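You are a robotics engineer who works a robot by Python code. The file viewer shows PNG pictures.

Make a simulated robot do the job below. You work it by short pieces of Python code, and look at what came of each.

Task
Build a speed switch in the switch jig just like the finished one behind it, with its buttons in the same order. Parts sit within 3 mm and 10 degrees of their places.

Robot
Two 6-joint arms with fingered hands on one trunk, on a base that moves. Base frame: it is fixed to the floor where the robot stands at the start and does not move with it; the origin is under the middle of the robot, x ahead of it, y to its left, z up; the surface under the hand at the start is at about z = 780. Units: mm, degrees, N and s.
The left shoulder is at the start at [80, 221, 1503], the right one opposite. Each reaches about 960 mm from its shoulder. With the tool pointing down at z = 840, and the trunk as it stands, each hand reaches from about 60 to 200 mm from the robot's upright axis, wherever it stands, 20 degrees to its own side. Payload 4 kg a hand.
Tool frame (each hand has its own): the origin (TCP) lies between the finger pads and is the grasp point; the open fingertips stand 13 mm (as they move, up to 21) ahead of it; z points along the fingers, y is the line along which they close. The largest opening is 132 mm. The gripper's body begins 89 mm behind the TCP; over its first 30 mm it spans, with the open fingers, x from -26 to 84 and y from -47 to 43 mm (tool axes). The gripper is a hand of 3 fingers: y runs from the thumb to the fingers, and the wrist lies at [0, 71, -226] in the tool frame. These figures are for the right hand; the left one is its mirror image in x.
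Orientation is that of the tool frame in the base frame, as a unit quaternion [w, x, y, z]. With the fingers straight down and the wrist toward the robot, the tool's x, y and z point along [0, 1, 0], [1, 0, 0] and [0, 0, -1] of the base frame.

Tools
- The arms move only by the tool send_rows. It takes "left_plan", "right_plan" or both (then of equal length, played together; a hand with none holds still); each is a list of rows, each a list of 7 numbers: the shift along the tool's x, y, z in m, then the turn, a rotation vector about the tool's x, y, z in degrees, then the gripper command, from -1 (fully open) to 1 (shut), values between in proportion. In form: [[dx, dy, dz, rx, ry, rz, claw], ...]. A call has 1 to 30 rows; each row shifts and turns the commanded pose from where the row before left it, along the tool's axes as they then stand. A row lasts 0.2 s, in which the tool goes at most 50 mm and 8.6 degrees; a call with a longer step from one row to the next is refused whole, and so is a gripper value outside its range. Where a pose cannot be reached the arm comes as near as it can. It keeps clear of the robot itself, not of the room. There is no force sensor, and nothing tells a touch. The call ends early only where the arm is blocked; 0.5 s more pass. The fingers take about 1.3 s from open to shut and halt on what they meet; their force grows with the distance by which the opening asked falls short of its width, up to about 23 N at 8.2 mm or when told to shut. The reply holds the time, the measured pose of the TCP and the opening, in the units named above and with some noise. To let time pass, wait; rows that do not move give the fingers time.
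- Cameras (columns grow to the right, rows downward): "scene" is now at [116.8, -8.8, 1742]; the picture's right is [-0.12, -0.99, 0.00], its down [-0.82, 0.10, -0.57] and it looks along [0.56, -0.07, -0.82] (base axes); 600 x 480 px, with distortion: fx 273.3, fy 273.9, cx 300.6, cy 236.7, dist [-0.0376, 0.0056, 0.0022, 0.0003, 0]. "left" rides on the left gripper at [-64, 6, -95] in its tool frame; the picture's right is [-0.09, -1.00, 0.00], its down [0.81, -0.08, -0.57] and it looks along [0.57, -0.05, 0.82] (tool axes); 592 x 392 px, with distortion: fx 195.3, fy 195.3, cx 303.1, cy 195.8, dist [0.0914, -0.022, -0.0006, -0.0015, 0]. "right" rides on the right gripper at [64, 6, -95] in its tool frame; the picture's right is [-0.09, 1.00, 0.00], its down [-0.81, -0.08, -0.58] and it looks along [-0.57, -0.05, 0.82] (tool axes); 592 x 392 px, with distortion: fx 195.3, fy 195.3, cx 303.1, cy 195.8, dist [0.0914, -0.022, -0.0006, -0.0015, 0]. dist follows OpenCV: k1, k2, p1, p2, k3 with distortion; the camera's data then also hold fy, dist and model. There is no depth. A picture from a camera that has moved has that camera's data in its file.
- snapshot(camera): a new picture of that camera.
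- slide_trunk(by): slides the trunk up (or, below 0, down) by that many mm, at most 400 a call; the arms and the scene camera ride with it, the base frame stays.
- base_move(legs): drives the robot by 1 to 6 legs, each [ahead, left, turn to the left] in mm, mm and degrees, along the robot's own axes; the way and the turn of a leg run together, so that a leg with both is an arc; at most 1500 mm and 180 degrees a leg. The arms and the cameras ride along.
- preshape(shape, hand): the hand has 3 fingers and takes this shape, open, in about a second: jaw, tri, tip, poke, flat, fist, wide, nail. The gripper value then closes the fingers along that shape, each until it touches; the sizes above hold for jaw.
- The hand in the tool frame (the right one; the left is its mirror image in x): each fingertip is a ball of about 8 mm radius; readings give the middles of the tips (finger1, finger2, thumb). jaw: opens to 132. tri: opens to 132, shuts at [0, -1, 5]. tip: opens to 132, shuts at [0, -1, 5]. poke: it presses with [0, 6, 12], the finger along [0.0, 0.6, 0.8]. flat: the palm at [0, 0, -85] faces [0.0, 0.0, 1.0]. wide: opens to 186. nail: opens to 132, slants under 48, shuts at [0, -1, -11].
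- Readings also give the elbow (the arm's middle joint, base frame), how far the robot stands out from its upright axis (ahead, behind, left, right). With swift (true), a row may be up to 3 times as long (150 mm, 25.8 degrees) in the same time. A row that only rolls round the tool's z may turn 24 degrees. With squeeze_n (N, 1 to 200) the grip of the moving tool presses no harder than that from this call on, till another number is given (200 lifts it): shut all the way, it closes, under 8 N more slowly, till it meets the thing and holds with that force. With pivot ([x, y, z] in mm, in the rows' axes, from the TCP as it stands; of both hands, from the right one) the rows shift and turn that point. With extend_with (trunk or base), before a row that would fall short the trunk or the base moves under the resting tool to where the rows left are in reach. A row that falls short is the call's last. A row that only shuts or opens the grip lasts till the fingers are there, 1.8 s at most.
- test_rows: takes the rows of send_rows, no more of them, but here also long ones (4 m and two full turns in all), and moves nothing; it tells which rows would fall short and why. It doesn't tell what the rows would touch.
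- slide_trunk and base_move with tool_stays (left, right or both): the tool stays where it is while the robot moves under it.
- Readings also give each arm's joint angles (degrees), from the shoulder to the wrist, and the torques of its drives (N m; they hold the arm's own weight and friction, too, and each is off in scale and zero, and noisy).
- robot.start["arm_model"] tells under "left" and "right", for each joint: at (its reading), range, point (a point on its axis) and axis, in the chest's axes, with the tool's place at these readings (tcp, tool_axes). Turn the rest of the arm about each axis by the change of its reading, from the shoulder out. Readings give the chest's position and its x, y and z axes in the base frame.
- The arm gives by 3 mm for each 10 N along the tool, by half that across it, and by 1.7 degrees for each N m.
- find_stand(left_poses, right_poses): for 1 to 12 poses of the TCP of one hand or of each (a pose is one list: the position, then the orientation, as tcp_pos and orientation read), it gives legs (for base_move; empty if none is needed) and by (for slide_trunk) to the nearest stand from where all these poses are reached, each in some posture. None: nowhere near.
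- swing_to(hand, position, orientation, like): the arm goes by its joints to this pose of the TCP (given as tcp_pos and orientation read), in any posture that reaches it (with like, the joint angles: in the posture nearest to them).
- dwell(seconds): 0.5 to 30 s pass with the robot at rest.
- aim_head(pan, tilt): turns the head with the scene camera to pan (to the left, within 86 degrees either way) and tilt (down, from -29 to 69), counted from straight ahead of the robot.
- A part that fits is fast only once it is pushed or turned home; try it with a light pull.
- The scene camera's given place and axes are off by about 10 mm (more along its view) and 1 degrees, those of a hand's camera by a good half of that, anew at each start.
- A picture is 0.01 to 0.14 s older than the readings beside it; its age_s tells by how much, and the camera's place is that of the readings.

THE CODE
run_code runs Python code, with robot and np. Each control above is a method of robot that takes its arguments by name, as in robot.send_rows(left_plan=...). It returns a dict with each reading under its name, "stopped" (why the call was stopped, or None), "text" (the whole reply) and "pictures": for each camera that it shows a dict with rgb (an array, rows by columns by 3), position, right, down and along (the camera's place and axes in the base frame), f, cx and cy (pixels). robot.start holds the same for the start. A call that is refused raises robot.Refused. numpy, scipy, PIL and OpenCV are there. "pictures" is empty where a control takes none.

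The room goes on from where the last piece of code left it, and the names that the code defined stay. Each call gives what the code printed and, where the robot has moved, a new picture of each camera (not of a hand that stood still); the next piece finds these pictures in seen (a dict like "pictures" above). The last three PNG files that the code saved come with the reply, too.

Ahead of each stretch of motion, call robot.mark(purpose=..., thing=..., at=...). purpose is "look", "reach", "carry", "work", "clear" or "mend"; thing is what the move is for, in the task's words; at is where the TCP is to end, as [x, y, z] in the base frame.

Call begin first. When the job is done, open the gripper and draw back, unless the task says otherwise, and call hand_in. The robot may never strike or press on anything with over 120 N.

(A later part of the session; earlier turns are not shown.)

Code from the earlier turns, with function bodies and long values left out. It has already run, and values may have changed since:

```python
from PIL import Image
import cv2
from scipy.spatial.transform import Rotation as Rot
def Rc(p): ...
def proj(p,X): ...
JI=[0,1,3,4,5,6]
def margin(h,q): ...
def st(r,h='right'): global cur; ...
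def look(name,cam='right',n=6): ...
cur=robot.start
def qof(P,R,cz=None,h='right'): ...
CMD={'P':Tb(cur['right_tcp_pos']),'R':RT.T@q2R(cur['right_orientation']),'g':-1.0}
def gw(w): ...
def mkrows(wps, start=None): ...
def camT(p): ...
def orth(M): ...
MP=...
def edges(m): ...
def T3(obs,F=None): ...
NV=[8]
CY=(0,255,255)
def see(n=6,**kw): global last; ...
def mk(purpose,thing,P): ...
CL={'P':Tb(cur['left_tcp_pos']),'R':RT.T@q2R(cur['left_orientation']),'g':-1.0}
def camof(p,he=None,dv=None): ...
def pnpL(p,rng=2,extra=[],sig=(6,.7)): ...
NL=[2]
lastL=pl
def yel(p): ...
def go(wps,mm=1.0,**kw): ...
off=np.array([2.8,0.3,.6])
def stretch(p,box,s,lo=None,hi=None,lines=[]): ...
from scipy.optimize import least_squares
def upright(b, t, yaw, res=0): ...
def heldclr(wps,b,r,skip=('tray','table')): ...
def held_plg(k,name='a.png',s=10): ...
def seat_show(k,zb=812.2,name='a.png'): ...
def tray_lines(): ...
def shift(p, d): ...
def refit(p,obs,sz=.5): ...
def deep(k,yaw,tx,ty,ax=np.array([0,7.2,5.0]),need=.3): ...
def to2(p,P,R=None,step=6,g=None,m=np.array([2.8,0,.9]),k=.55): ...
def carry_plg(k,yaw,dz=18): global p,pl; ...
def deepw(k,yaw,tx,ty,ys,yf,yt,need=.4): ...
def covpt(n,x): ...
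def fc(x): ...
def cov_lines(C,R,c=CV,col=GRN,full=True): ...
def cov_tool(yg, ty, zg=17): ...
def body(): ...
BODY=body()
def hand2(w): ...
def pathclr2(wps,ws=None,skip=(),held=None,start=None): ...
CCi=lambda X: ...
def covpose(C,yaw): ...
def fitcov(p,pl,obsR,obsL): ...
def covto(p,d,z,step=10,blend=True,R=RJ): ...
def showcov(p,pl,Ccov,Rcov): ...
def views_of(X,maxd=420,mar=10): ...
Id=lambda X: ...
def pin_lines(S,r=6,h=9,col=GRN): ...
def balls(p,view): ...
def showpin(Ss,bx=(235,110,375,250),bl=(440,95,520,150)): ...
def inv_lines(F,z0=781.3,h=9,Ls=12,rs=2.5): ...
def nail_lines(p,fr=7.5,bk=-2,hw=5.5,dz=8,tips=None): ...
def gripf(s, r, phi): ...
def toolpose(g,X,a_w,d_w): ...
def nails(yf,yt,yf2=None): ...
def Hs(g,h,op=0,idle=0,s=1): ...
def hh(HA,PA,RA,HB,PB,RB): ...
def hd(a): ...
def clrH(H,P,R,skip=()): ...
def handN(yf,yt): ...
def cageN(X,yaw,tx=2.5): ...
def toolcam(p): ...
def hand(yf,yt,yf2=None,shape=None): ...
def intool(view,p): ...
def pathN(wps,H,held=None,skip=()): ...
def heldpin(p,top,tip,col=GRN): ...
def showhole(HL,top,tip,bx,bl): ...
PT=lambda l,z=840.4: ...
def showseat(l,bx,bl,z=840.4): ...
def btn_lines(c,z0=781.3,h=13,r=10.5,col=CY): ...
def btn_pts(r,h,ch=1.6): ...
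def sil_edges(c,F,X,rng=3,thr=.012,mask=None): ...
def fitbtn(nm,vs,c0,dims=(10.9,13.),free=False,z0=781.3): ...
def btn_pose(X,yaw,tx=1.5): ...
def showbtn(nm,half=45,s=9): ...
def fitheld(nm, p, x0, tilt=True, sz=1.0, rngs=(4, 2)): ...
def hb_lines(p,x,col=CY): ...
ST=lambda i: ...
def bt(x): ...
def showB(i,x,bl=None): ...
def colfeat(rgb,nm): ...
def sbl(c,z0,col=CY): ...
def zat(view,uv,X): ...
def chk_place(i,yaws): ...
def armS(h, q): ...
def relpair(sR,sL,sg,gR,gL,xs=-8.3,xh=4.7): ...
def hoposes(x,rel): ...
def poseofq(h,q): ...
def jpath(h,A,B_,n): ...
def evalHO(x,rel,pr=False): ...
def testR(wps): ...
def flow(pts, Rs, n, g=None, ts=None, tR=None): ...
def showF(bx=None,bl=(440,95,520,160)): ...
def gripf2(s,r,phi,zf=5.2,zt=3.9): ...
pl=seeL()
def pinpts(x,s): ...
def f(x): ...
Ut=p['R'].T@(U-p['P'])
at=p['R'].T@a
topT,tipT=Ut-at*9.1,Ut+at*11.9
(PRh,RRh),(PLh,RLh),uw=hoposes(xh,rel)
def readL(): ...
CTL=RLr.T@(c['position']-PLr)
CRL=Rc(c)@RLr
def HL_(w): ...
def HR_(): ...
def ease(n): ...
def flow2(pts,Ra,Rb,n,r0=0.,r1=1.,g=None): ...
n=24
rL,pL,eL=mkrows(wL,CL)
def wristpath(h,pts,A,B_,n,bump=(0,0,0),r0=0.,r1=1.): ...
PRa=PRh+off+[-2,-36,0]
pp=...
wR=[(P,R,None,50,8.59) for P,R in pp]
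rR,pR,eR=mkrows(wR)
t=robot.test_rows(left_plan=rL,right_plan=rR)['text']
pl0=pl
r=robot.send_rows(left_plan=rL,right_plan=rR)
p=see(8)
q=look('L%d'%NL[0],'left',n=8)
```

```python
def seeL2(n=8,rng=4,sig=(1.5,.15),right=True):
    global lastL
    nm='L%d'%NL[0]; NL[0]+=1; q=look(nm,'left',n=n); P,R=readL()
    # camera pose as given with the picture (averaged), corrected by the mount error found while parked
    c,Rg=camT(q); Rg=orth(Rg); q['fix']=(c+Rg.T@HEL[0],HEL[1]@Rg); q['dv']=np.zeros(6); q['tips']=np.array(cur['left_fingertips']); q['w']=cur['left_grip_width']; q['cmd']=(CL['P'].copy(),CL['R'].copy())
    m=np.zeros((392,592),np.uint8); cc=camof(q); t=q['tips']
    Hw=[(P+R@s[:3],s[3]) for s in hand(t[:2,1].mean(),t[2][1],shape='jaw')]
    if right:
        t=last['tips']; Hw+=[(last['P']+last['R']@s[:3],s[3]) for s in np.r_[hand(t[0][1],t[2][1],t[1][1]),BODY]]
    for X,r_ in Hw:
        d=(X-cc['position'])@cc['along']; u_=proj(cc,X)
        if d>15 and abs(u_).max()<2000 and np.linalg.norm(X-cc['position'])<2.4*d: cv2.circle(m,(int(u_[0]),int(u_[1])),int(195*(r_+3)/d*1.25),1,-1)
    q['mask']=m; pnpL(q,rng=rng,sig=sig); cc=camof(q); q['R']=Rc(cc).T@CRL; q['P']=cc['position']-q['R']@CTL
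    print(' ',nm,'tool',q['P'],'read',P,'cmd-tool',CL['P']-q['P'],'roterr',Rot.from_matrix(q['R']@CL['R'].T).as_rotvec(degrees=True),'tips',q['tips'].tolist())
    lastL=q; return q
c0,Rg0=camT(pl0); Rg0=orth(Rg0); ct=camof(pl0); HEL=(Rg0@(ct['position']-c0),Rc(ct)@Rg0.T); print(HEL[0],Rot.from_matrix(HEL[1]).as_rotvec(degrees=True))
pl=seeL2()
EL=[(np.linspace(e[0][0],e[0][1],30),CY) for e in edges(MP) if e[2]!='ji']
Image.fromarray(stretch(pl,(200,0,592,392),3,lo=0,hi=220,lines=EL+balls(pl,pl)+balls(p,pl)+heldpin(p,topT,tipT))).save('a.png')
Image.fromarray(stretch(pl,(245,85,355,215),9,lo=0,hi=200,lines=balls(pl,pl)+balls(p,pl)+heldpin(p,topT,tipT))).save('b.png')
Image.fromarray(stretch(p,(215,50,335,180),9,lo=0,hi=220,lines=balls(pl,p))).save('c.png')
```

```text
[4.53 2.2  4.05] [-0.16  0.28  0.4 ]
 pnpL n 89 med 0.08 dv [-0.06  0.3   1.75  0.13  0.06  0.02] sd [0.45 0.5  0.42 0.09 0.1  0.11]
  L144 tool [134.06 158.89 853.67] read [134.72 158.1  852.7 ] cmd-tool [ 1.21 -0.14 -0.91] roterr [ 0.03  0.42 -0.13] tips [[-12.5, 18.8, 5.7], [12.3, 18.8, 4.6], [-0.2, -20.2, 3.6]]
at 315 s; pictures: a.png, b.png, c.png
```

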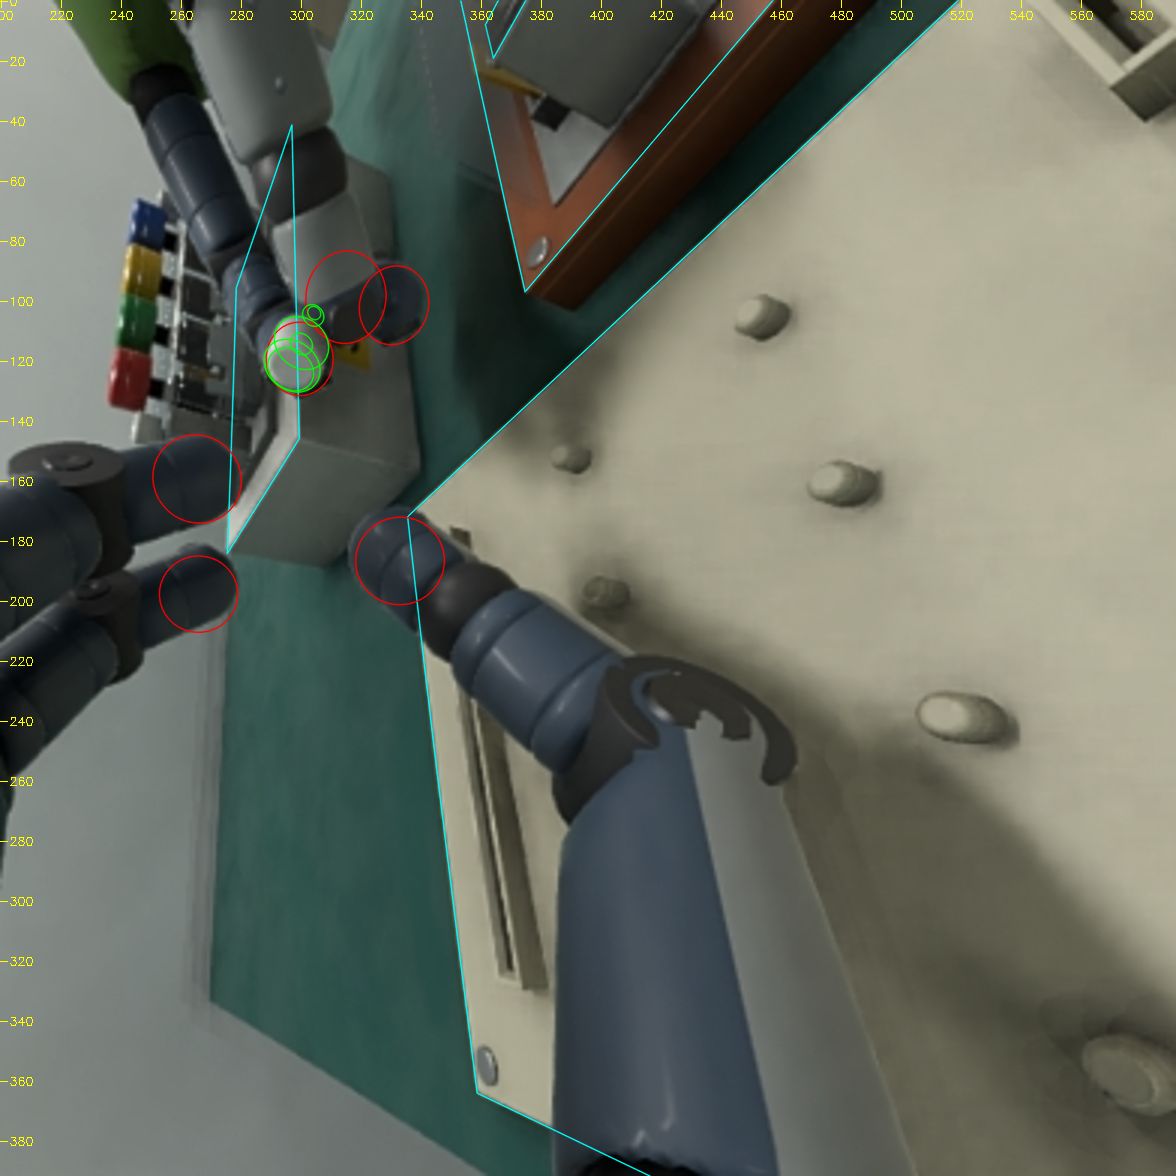

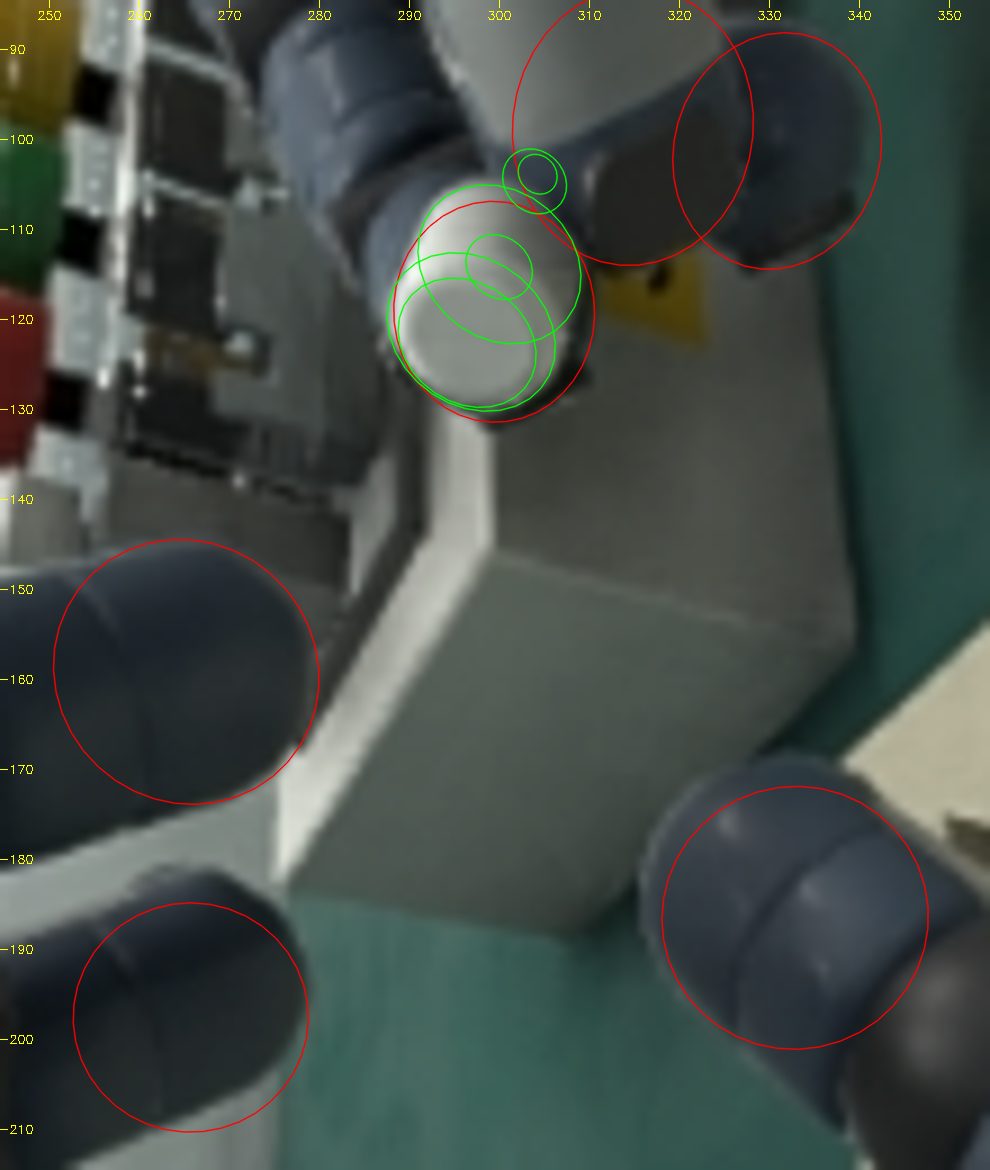

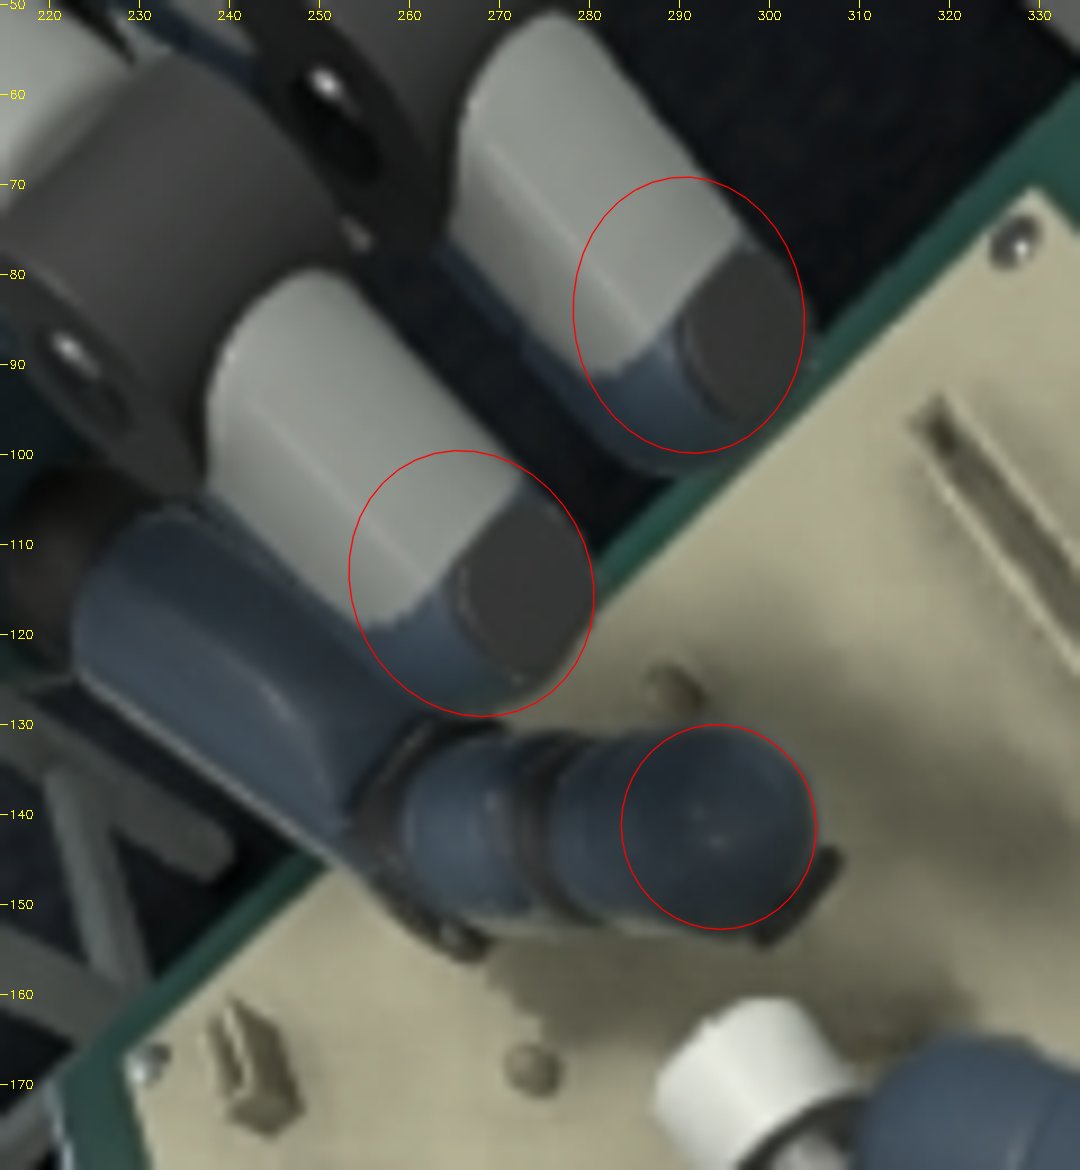

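```python
nR,nL='R%d'%(NV[0]-1),'L%d'%(NL[0]-1)
bl=[T3([(nR,a_),(nL,b_)]) for a_,b_ in (((266.6,113.3),(265.3,159.3)),((291.2,86.0),(265.8,194.3)),((294.4,141.6),(330.5,183.0)))]
for b_ in bl: print(b_,pl['R'].T@(b_[0]-pl['P']))
def fitpin(ob,x0,prior=None):
    # x: underside centre (3), head->tip direction as a small turn of a0
    U0,a0=x0; e1=np.cross(a0,[1,0,0.]); e1/=np.linalg.norm(e1); e2=np.cross(a0,e1)
    def pa(x): a=a0+x[3]*e1+x[4]*e2; return U0+x[:3],a/np.linalg.norm(a)
    def f(x):
        U,a=pa(x); return np.r_[np.concatenate([(proj(c,U+a*s)-np.array(uv))/sg for c,s,uv,sg in ob]),x[:3]/5,x[3:]/.3]
    s=least_squares(f,np.zeros(5)); print(' res',f(s.x)[:-5].round(1),'sd',np.sqrt(np.diag(np.linalg.inv(s.jac.T@s.jac)))); return pa(s.x)
cR_,cL_=camof(p),camof(pl)
U,a=fitpin([(cR_,0,(303.8,177.6),.5),(cR_,-8,(295.4,166.7),.5),(cR_,11.7,(315.3,193.7),.5),(cL_,-9.1,(296.8,122.2),.4),(cL_,0,(299.6,113.3),.7)],(p['P']+p['R']@Ut,p['R']@at))
Ut,at=p['R'].T@(U-p['P']),p['R'].T@a; topT,tipT=Ut-at*9.1,Ut+at*11.9
print(U,-a,'plan',uw,'tool',Ut,-at)
Image.fromarray(stretch(pl,(275,95,325,145),18,lo=0,hi=200,lines=heldpin(p,topT,tipT))).save('b.png')
Image.fromarray(stretch(p,(275,150,335,210),16,lo=0,hi=240,lines=heldpin(p,topT,tipT))).save('a.png')
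```

```text
(array([132.28, 146.65, 873.61]), np.float64(0.7)) [-12.37  19.17   5.5 ]
(array([152.19, 157.45, 867.75]), np.float64(0.5)) [11.03 19.28  5.97]
(array([129.04, 155.34, 835.31]), np.float64(0.5)) [ -1.33 -18.65   5.01]
 res [-0.6  0.1  1.   1.3 -0.5 -0.7 -0.8 -0.1  0.6  0.8] sd [0.19 0.27 0.32 0.04 0.02]
[127.93 108.64 853.75] [-0.05  0.95  0.3 ] plan [0.07 0.96 0.28] tool [11.77 -4.93  7.15] [ 0.53 -0.52  0.67]
at 315 s; pictures: b.png, a.png
```

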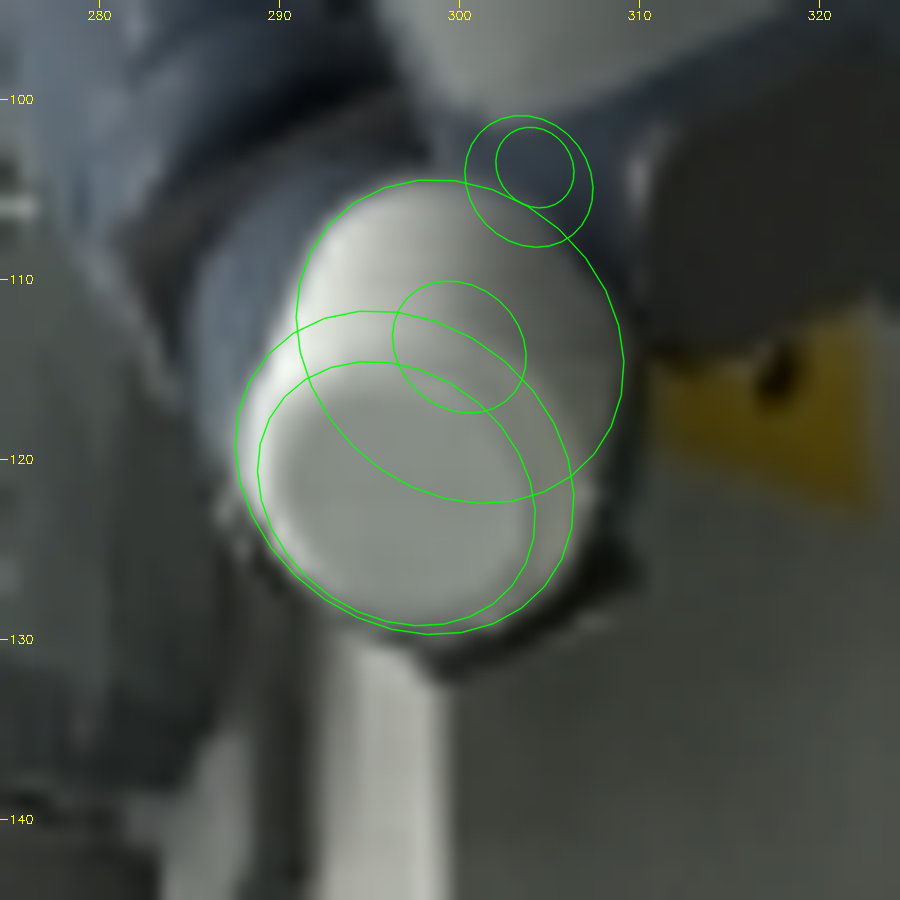

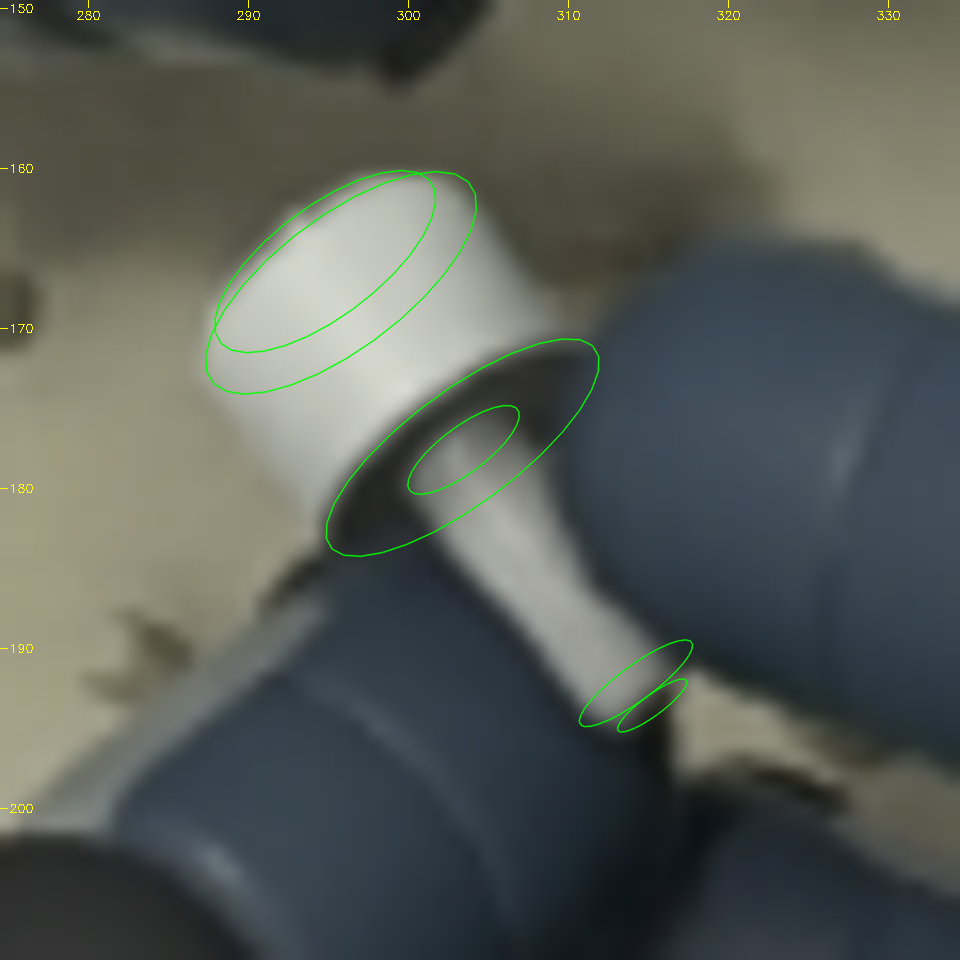

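```python
dL=np.array([-.9,.65,.9])            # left fingertips seen minus nominal
CTL=CTL-dL; pl['P']=camof(pl)['position']-pl['R']@CTL
g2=gripf2(-1,6,30); print(g2)
def HRa(op=0): return np.r_[hand(6.6+op,-7.2-op,4.3+op,shape='tip'),nails(6.6+op,-7.2-op,4.3+op),BODY]
def HLa(op=0,idle=0): return np.r_[hand(g2[3]+op-idle,g2[4]-op,g2[3]+op,shape='jaw'),nails(g2[3]+op-idle,g2[4]-op,g2[3]+op),BODY*[-1,1,1,1]]
def rtarget(th,lean,s=5.3):
    cL=pl['P']+pl['R']@g2[0]; aL=pl['R']@g2[1]; d=pl['R']@gripf2(-1,6,lean)[2]   # d: head->tip
    a0=p['R']@at; v=np.cross(a0,d); R=Rot.from_rotvec(v/np.linalg.norm(v)*np.arccos(a0@d)).as_matrix()@p['R']
    R=Rot.from_rotvec(d*np.radians(th)).as_matrix()@R
    return cL+d*s-R@Ut,R
for lean in (22,26,30,34,38):
    for th in (-12,-6,0,6,12):
        P,R=rtarget(th,lean)
        print(lean,th,'turn %.1f'%np.degrees(Rot.from_matrix(R@p['R'].T).magnitude()),[round(hh(HRa(o1),P,R,HLa(o2,i),pl['P'],pl['R']),1) for o1,o2,i in ((0,5,0),(0,0,0),(0,0,3),(0,0,8),(3,0,3),(3,0,8))],clrH(HRa(),P,R),round(margin('right',qof(P,R))))
```

```text
(array([-6.15,  0.02,  4.57]), array([-0.42,  0.9 ,  0.05]), array([-0.44, -0.25,  0.86]), np.float64(12.514932695882564), np.float64(-13.114932695882565))
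22 -12 turn 12.0 [np.float64(3.2), np.float64(1.1), np.float64(1.1), np.float64(1.1), np.float64(3.2), np.float64(3.2)] (-9.9, 'samplebtn') 8
22 -6 turn 6.0 [np.float64(3.9), np.float64(1.9), np.float64(1.9), np.float64(1.9), np.float64(3.9), np.float64(3.9)] (2.8, 'samplebtn') 10
22 0 turn 0.7 [np.float64(3.0), np.float64(2.1), np.float64(2.1), np.float64(2.1), np.float64(3.0), np.float64(3.0)] (15.8, 'samplebtn') 12
22 6 turn 6.0 [np.float64(2.8), np.float64(1.1), np.float64(1.1), np.float64(1.1), np.float64(2.1), np.float64(2.1)] (15.6, 'jb1') 15
22 12 turn 12.0 [np.float64(1.6), np.float64(0.0), np.float64(0.0), np.float64(0.0), np.float64(1.2), np.float64(1.2)] (9.6, 'jb1') 18
26 -12 turn 12.5 [np.float64(3.0), np.float64(1.1), np.float64(1.1), np.float64(1.1), np.float64(3.2), np.float64(3.2)] (0.6, 'samplebtn') 11
26 -6 turn 6.9 [np.float64(4.0), np.float64(1.9), np.float64(1.9), np.float64(1.9), np.float64(3.9), np.float64(3.9)] (14.3, 'samplebtn') 14
26 0 turn 3.4 [np.float64(3.1), np.float64(2.1), np.float64(2.1), np.float64(2.1), np.float64(3.0), np.float64(3.0)] (19.2, 'jb1') 16
26 6 turn 6.9 [np.float64(2.6), np.float64(1.1), np.float64(1.1), np.float64(1.1), np.float64(2.1), np.float64(2.1)] (14.1, 'jb1') 19
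26 12 turn 12.5 [np.float64(1.6), np.float64(0.0), np.float64(0.0), np.float64(0.0), np.float64(1.2), np.float64(1.2)] (9.5, 'jb1') 22
30 -12 turn 14.1 [np.float64(2.9), np.float64(1.1), np.float64(1.1), np.float64(1.1), np.float64(3.2), np.float64(3.2)] (11.2, 'sample') 15
30 -6 turn 9.5 [np.float64(3.9), np.float64(1.9), np.float64(1.9), np.float64(1.9), np.float64(3.9), np.float64(3.9)] (21.6, 'jb1') 18
30 0 turn 7.4 [np.float64(3.3), np.float64(2.1), np.float64(2.1), np.float64(2.1), np.float64(3.0), np.float64(3.0)] (17.5, 'jb1') 20
30 6 turn 9.5 [np.float64(2.5), np.float64(1.1), np.float64(1.1), np.float64(1.1), np.float64(2.1), np.float64(2.1)] (13.8, 'jb1') 23
30 12 turn 14.1 [np.float64(1.6), np.float64(0.0), np.float64(0.0), np.float64(0.0), np.float64(1.2), np.float64(1.2)] (10.2, 'jb1') 27
34 -12 turn 16.5 [np.float64(2.8), np.float64(1.1), np.float64(1.1), np.float64(1.1), np.float64(3.0), np.float64(3.0)] (18.8, 'jcover') 19
34 -6 turn 12.9 [np.float64(3.8), np.float64(1.9), np.float64(1.9), np.float64(1.9), np.float64(3.9), np.float64(3.9)] (17.9, 'jcover') 22
34 0 turn 11.4 [np.float64(3.6), np.float64(2.1), np.float64(2.1), np.float64(2.1), np.float64(3.0), np.float64(3.0)] (16.7, 'jcover') 25
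34 6 turn 12.9 [np.float64(2.7), np.float64(1.1), np.float64(1.1), np.float64(1.1), np.float64(2.1), np.float64(2.1)] (13.5, 'jb0') 28
34 12 turn 16.5 [np.float64(1.6), np.float64(0.0), np.float64(0.0), np.float64(0.0), np.float64(1.2), np.float64(1.2)] (9.0, 'jb0') 31
38 -12 turn 19.5 [np.float64(2.7), np.float64(1.1), np.float64(1.1), np.float64(1.1), np.float64(2.8), np.float64(2.8)] (13.5, 'jcover') 24
38 -6 turn 16.5 [np.float64(3.7), np.float64(1.9), np.float64(1.9), np.float64(1.9), np.float64(3.9), np.float64(3.9)] (12.8, 'jcover') 26
38 0 turn 15.4 [np.float64(3.5), np.float64(2.1), np.float64(2.1), np.float64(2.1), np.float64(3.0), np.float64(3.0)] (11.6, 'jb0') 29
38 6 turn 16.5 [np.float64(2.6), np.float64(1.1), np.float64(1.1), np.float64(1.1), np.float64(2.1), np.float64(2.1)] (7.8, 'jb0') 32
38 12 turn 19.5 [np.float64(1.6), np.float64(0.0), np.float64(0.0), np.float64(0.0), np.float64(1.2), np.float64(1.2)] (4.3, 'jb0') 36
at 315 s; pictures: none, as the robot has not moved
```

```python
Pt,Rt_=rtarget(-3,30); d=Rt_@at
w1=to2(p,Pt+d*12,Rt_,9,m=np.array([2.,.8,1.2])); w2=to2(p,Pt+d*3,Rt_,3,m=np.array([2.,.8,1.2]))
wps=[w1+(3,),w2]
rows,path,e=mkrows(wps); o=w2[0]-(Pt+d*3)
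print([round(hh(HRa(),P-o,R,HLa(6,0),pl['P'],pl['R']),1) for P,R in path],[clrH(HRa(),P-o,R) for P,R in path])
mk('mend','screw (cover pin) that fell',Pt)
r=go(wps)
p=see(8); pl=seeL2(rng=2.5)
def showHO():
    L=heldpin(p,topT,tipT)
    Image.fromarray(np.concatenate([stretch(pl,(255,130,345,215),11,lo=0,hi=200,lines=L+balls(pl,pl)),stretch(pl,(255,130,345,215),11,lo=0,hi=200)],1)).save('b.png')
    Image.fromarray(np.concatenate([stretch(p,(250,125,340,215),11,lo=0,hi=220,lines=L+balls(pl,p)),stretch(p,(250,125,340,215),11,lo=0,hi=220)],1)).save('a.png')
    U=p['P']+p['R']@Ut; a=p['R']@at; c=pl['P']+pl['R']@g2[0]; aL=pl['R']@g2[1]; n_=np.cross(aL,a); n_/=np.linalg.norm(n_)
    print('s',-(c-U)@a,'along pinch',(U-a*5.3-c)@aL,'across',(U-a*5.3-c)@n_,n_,'perp',np.degrees(np.arcsin(a@aL)),'err',U-a*5.3-c)
showHO()
```

```text
[np.float64(27.0), np.float64(18.6), np.float64(10.5), np.float64(8.7), np.float64(7.2), np.float64(6.2)] [(19.8, 'jb2'), (18.0, 'jb2'), (16.1, 'jb1'), (16.8, 'jb1'), (17.6, 'jb1'), (18.5, 'jb1')]
t 316.3 stop None T [125.2 130.2 844.3] rot [ 18.1 -73.5 117.4] w 0.0 q [ 21.1   3.9  83.3  88.1 -96.8  42.7] chest 1342.7
 pnp n 144 med 0.09 dv [-0.48  0.6   1.53 -0.06  0.05  0.08] sd [0.17 0.12 0.17]
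  R180 tool [124.39 130.75 843.82] cmd-tool [2.14 1.66 2.42] roterr [-0.14 -0.07 -0.11] tips [[12.3, 6.2, 4.8], [-11.7, 4.3, 4.6], [-0.6, -5.2, 3.1]]
 pnpL n 68 med 0.08 dv [-0.44  0.72  2.03  0.06  0.04 -0.  ] sd [0.61 0.73 0.52 0.11 0.11 0.11]
  L145 tool [133.55 158.2  854.72] read [134.73 158.32 852.8 ] cmd-tool [ 1.72  0.55 -1.95] roterr [-0.07  0.39 -0.13] tips [[-12.5, 18.8, 5.7], [12.3, 18.8, 4.6], [-0.2, -20.2, 3.6]]
s 9.876214907429233 along pinch -1.0329097417693875 across -0.039836666934450066 [ 1.   -0.08  0.02] perp -0.01835560079227892 err [-0.33 -4.   -2.42]
at 316 s; pictures: scene, right, b.png, a.png
```

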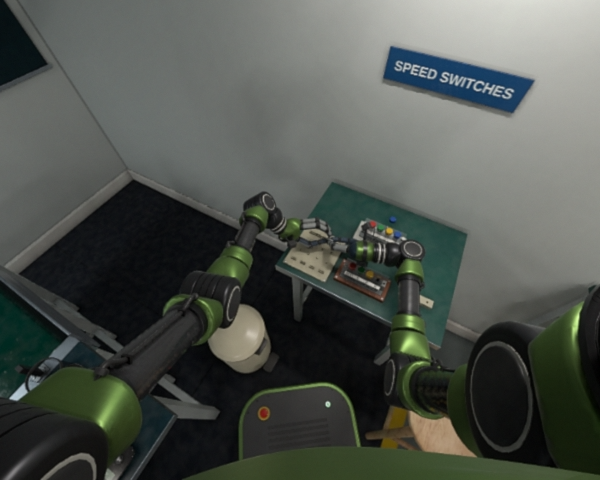

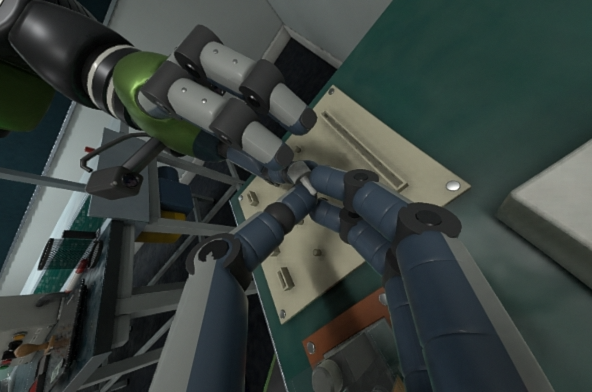

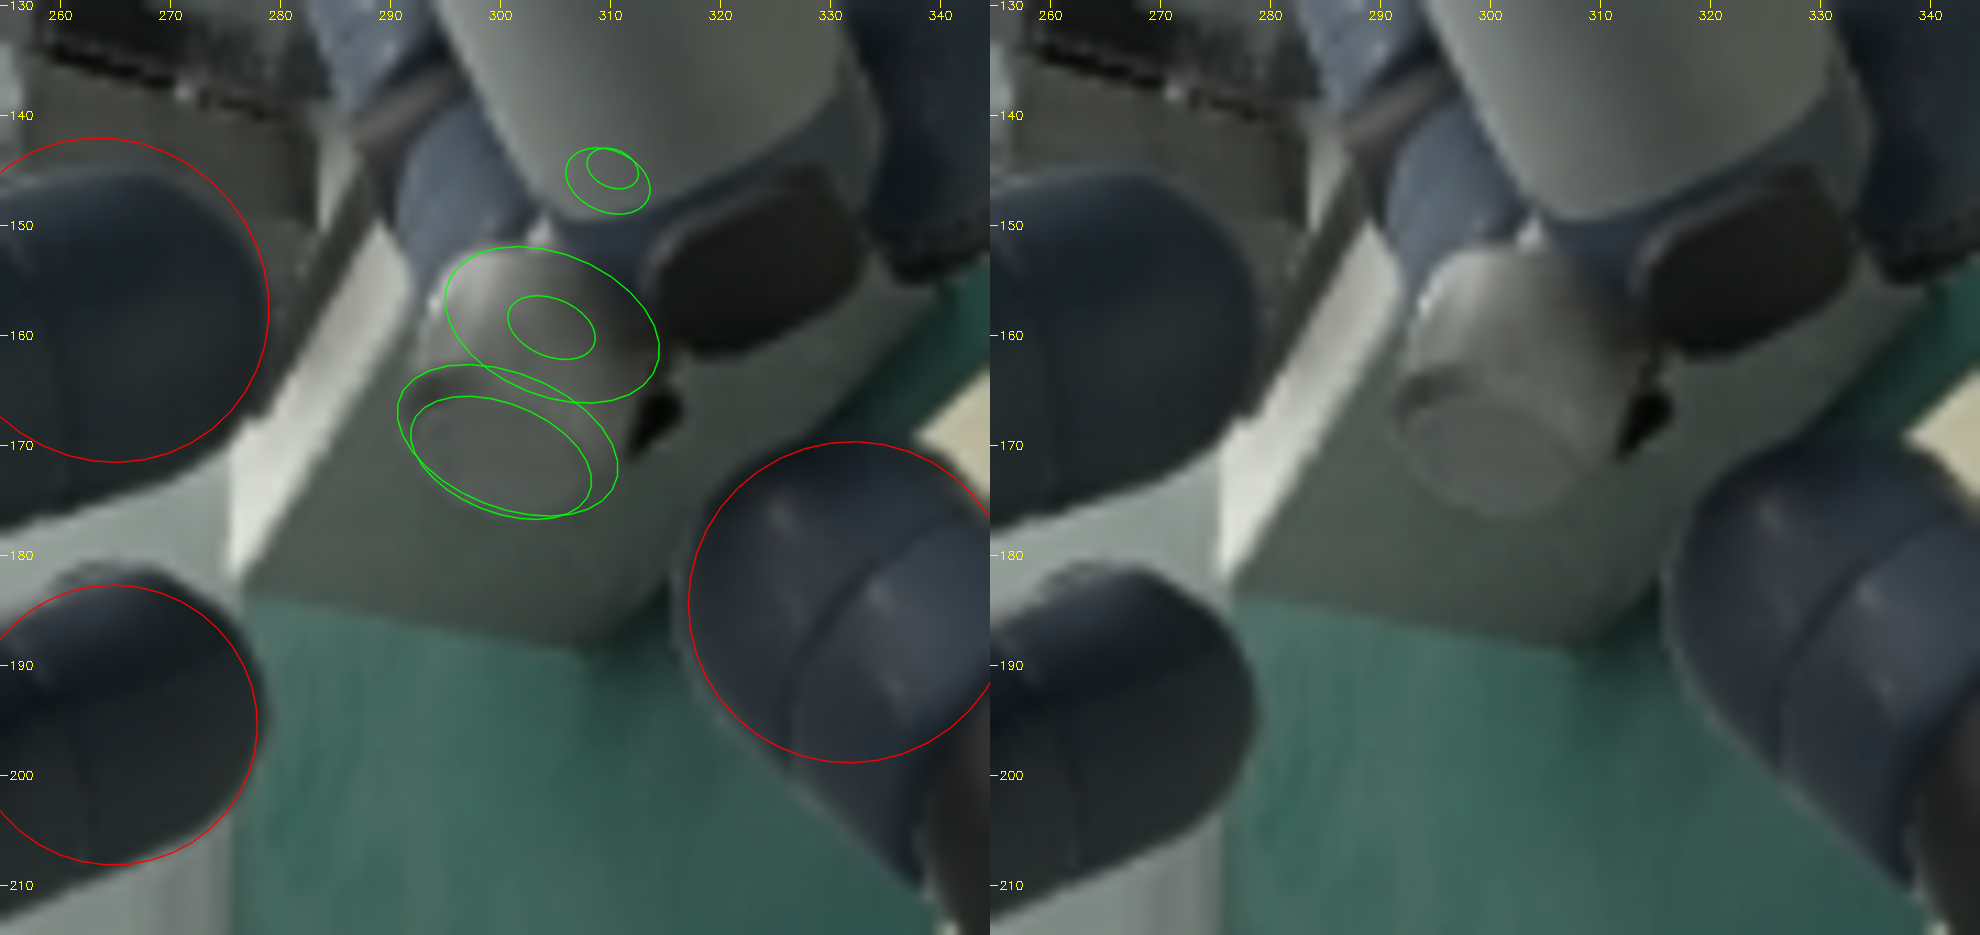

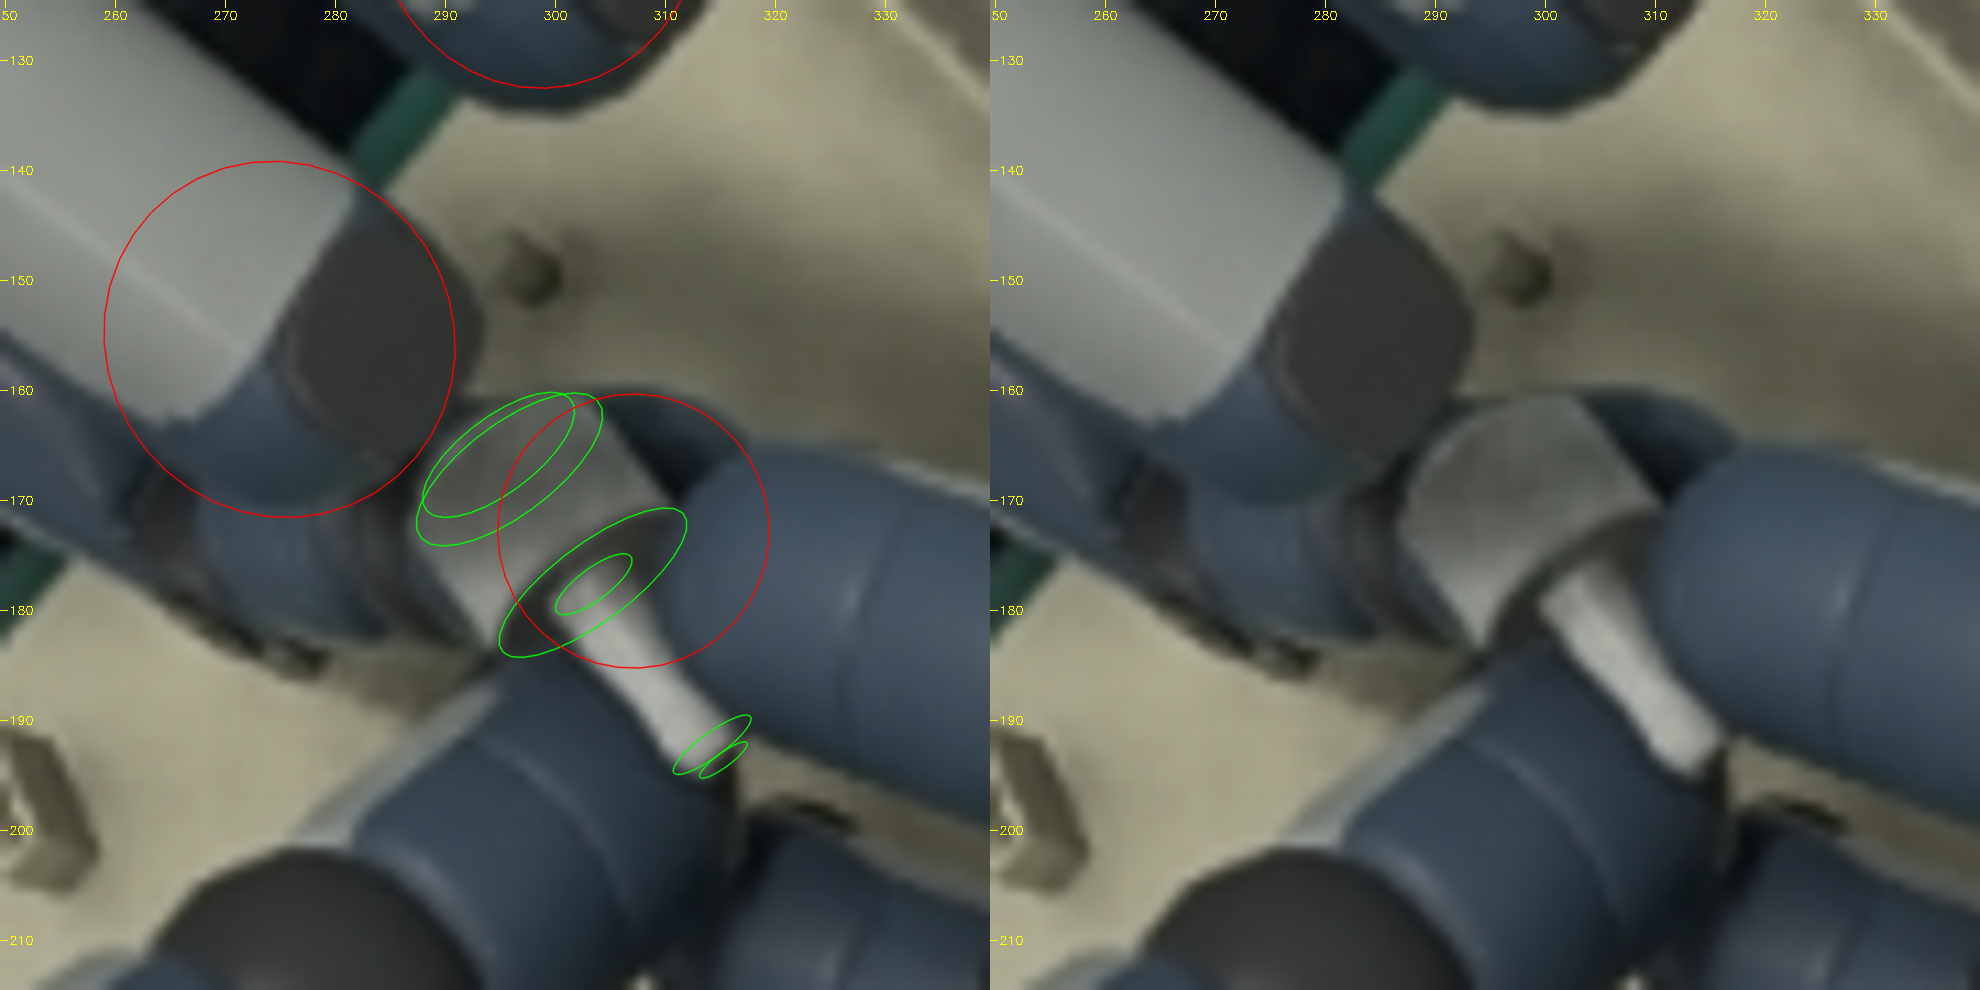

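```python
def both(wR,wL,**kw):
    rR,pR,eR=mkrows(wR); rL,pL,eL=mkrows(wL,CL)
    while len(rR)<len(rL): rR.append([0.]*6+[float(eR['g'])])
    while len(rL)<len(rR): rL.append([0.]*6+[float(eL['g'])])
    r=robot.send_rows(left_plan=rL,right_plan=rR,**kw); CMD.update(eR); CL.update(eL); st(r); st(r,'left')
    if r['stopped']: print(r['text'])
    return r
def goL(wL,**kw):
    rL,pL,eL=mkrows(wL,CL); assert len(rL)<=30; m=min(margin('left',qof(P,R,h='left')) for P,R in pL); assert m>1,m
    r=robot.send_rows(left_plan=rL,**kw); CL.update(eL); st(r,'left')
    if r['stopped']: print(r['text'])
    return r
r=both([(CMD['P']+[.3,3.9,2.3],None,None,2.4)],[(None,None,gw(17)),(None,None,gw(14))],squeeze_n=4)
p=see(8); pl=seeL2(rng=2.5); showHO()
```

```text
t 317.3 stop None T [126.2 134.1 846.3] rot [ 18.3 -73.5 117.4] w 0.0 q [ 20.6   4.   83.7  88.1 -96.3  43.1] chest 1342.7
t 317.3 stop None T [134.7 158.2 852.8] rot [-72.8  59.4 106.9] w 15.9 q [-17.3  37.7  42.2  38.9 -86.1 -78.3] chest 1342.7
 pnp n 116 med 0.1 dv [-0.86  2.88  1.08  0.02  0.07  0.04] sd [0.17 0.16 0.16]
  R181 tool [124.55 134.18 846.61] cmd-tool [2.29 2.13 1.92] roterr [-0.11 -0.04 -0.16] tips [[12.3, 6.2, 4.8], [-11.7, 4.3, 4.6], [-0.6, -5.2, 3.1]]
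 pnpL n 61 med 0.09 dv [-0.34  0.61  1.84  0.06  0.02 -0.  ] sd [0.63 0.75 0.54 0.11 0.11 0.12]
  L146 tool [133.61 157.96 854.54] read [134.68 158.19 852.8 ] cmd-tool [ 1.67  0.79 -1.78] roterr [-0.06  0.37 -0.13] tips [[-10.7, 15.7, 4.9], [12.5, 15.8, 4.7], [0.0, -14.6, 3.7]]
s 5.465789532929585 along pinch 0.6340839154213126 across -0.16789865302493215 [ 1.   -0.08  0.02] perp -0.03205336365179743 err [-0.21 -0.34  0.55]
at 317 s; pictures: scene, right, left, b.png, a.png
```

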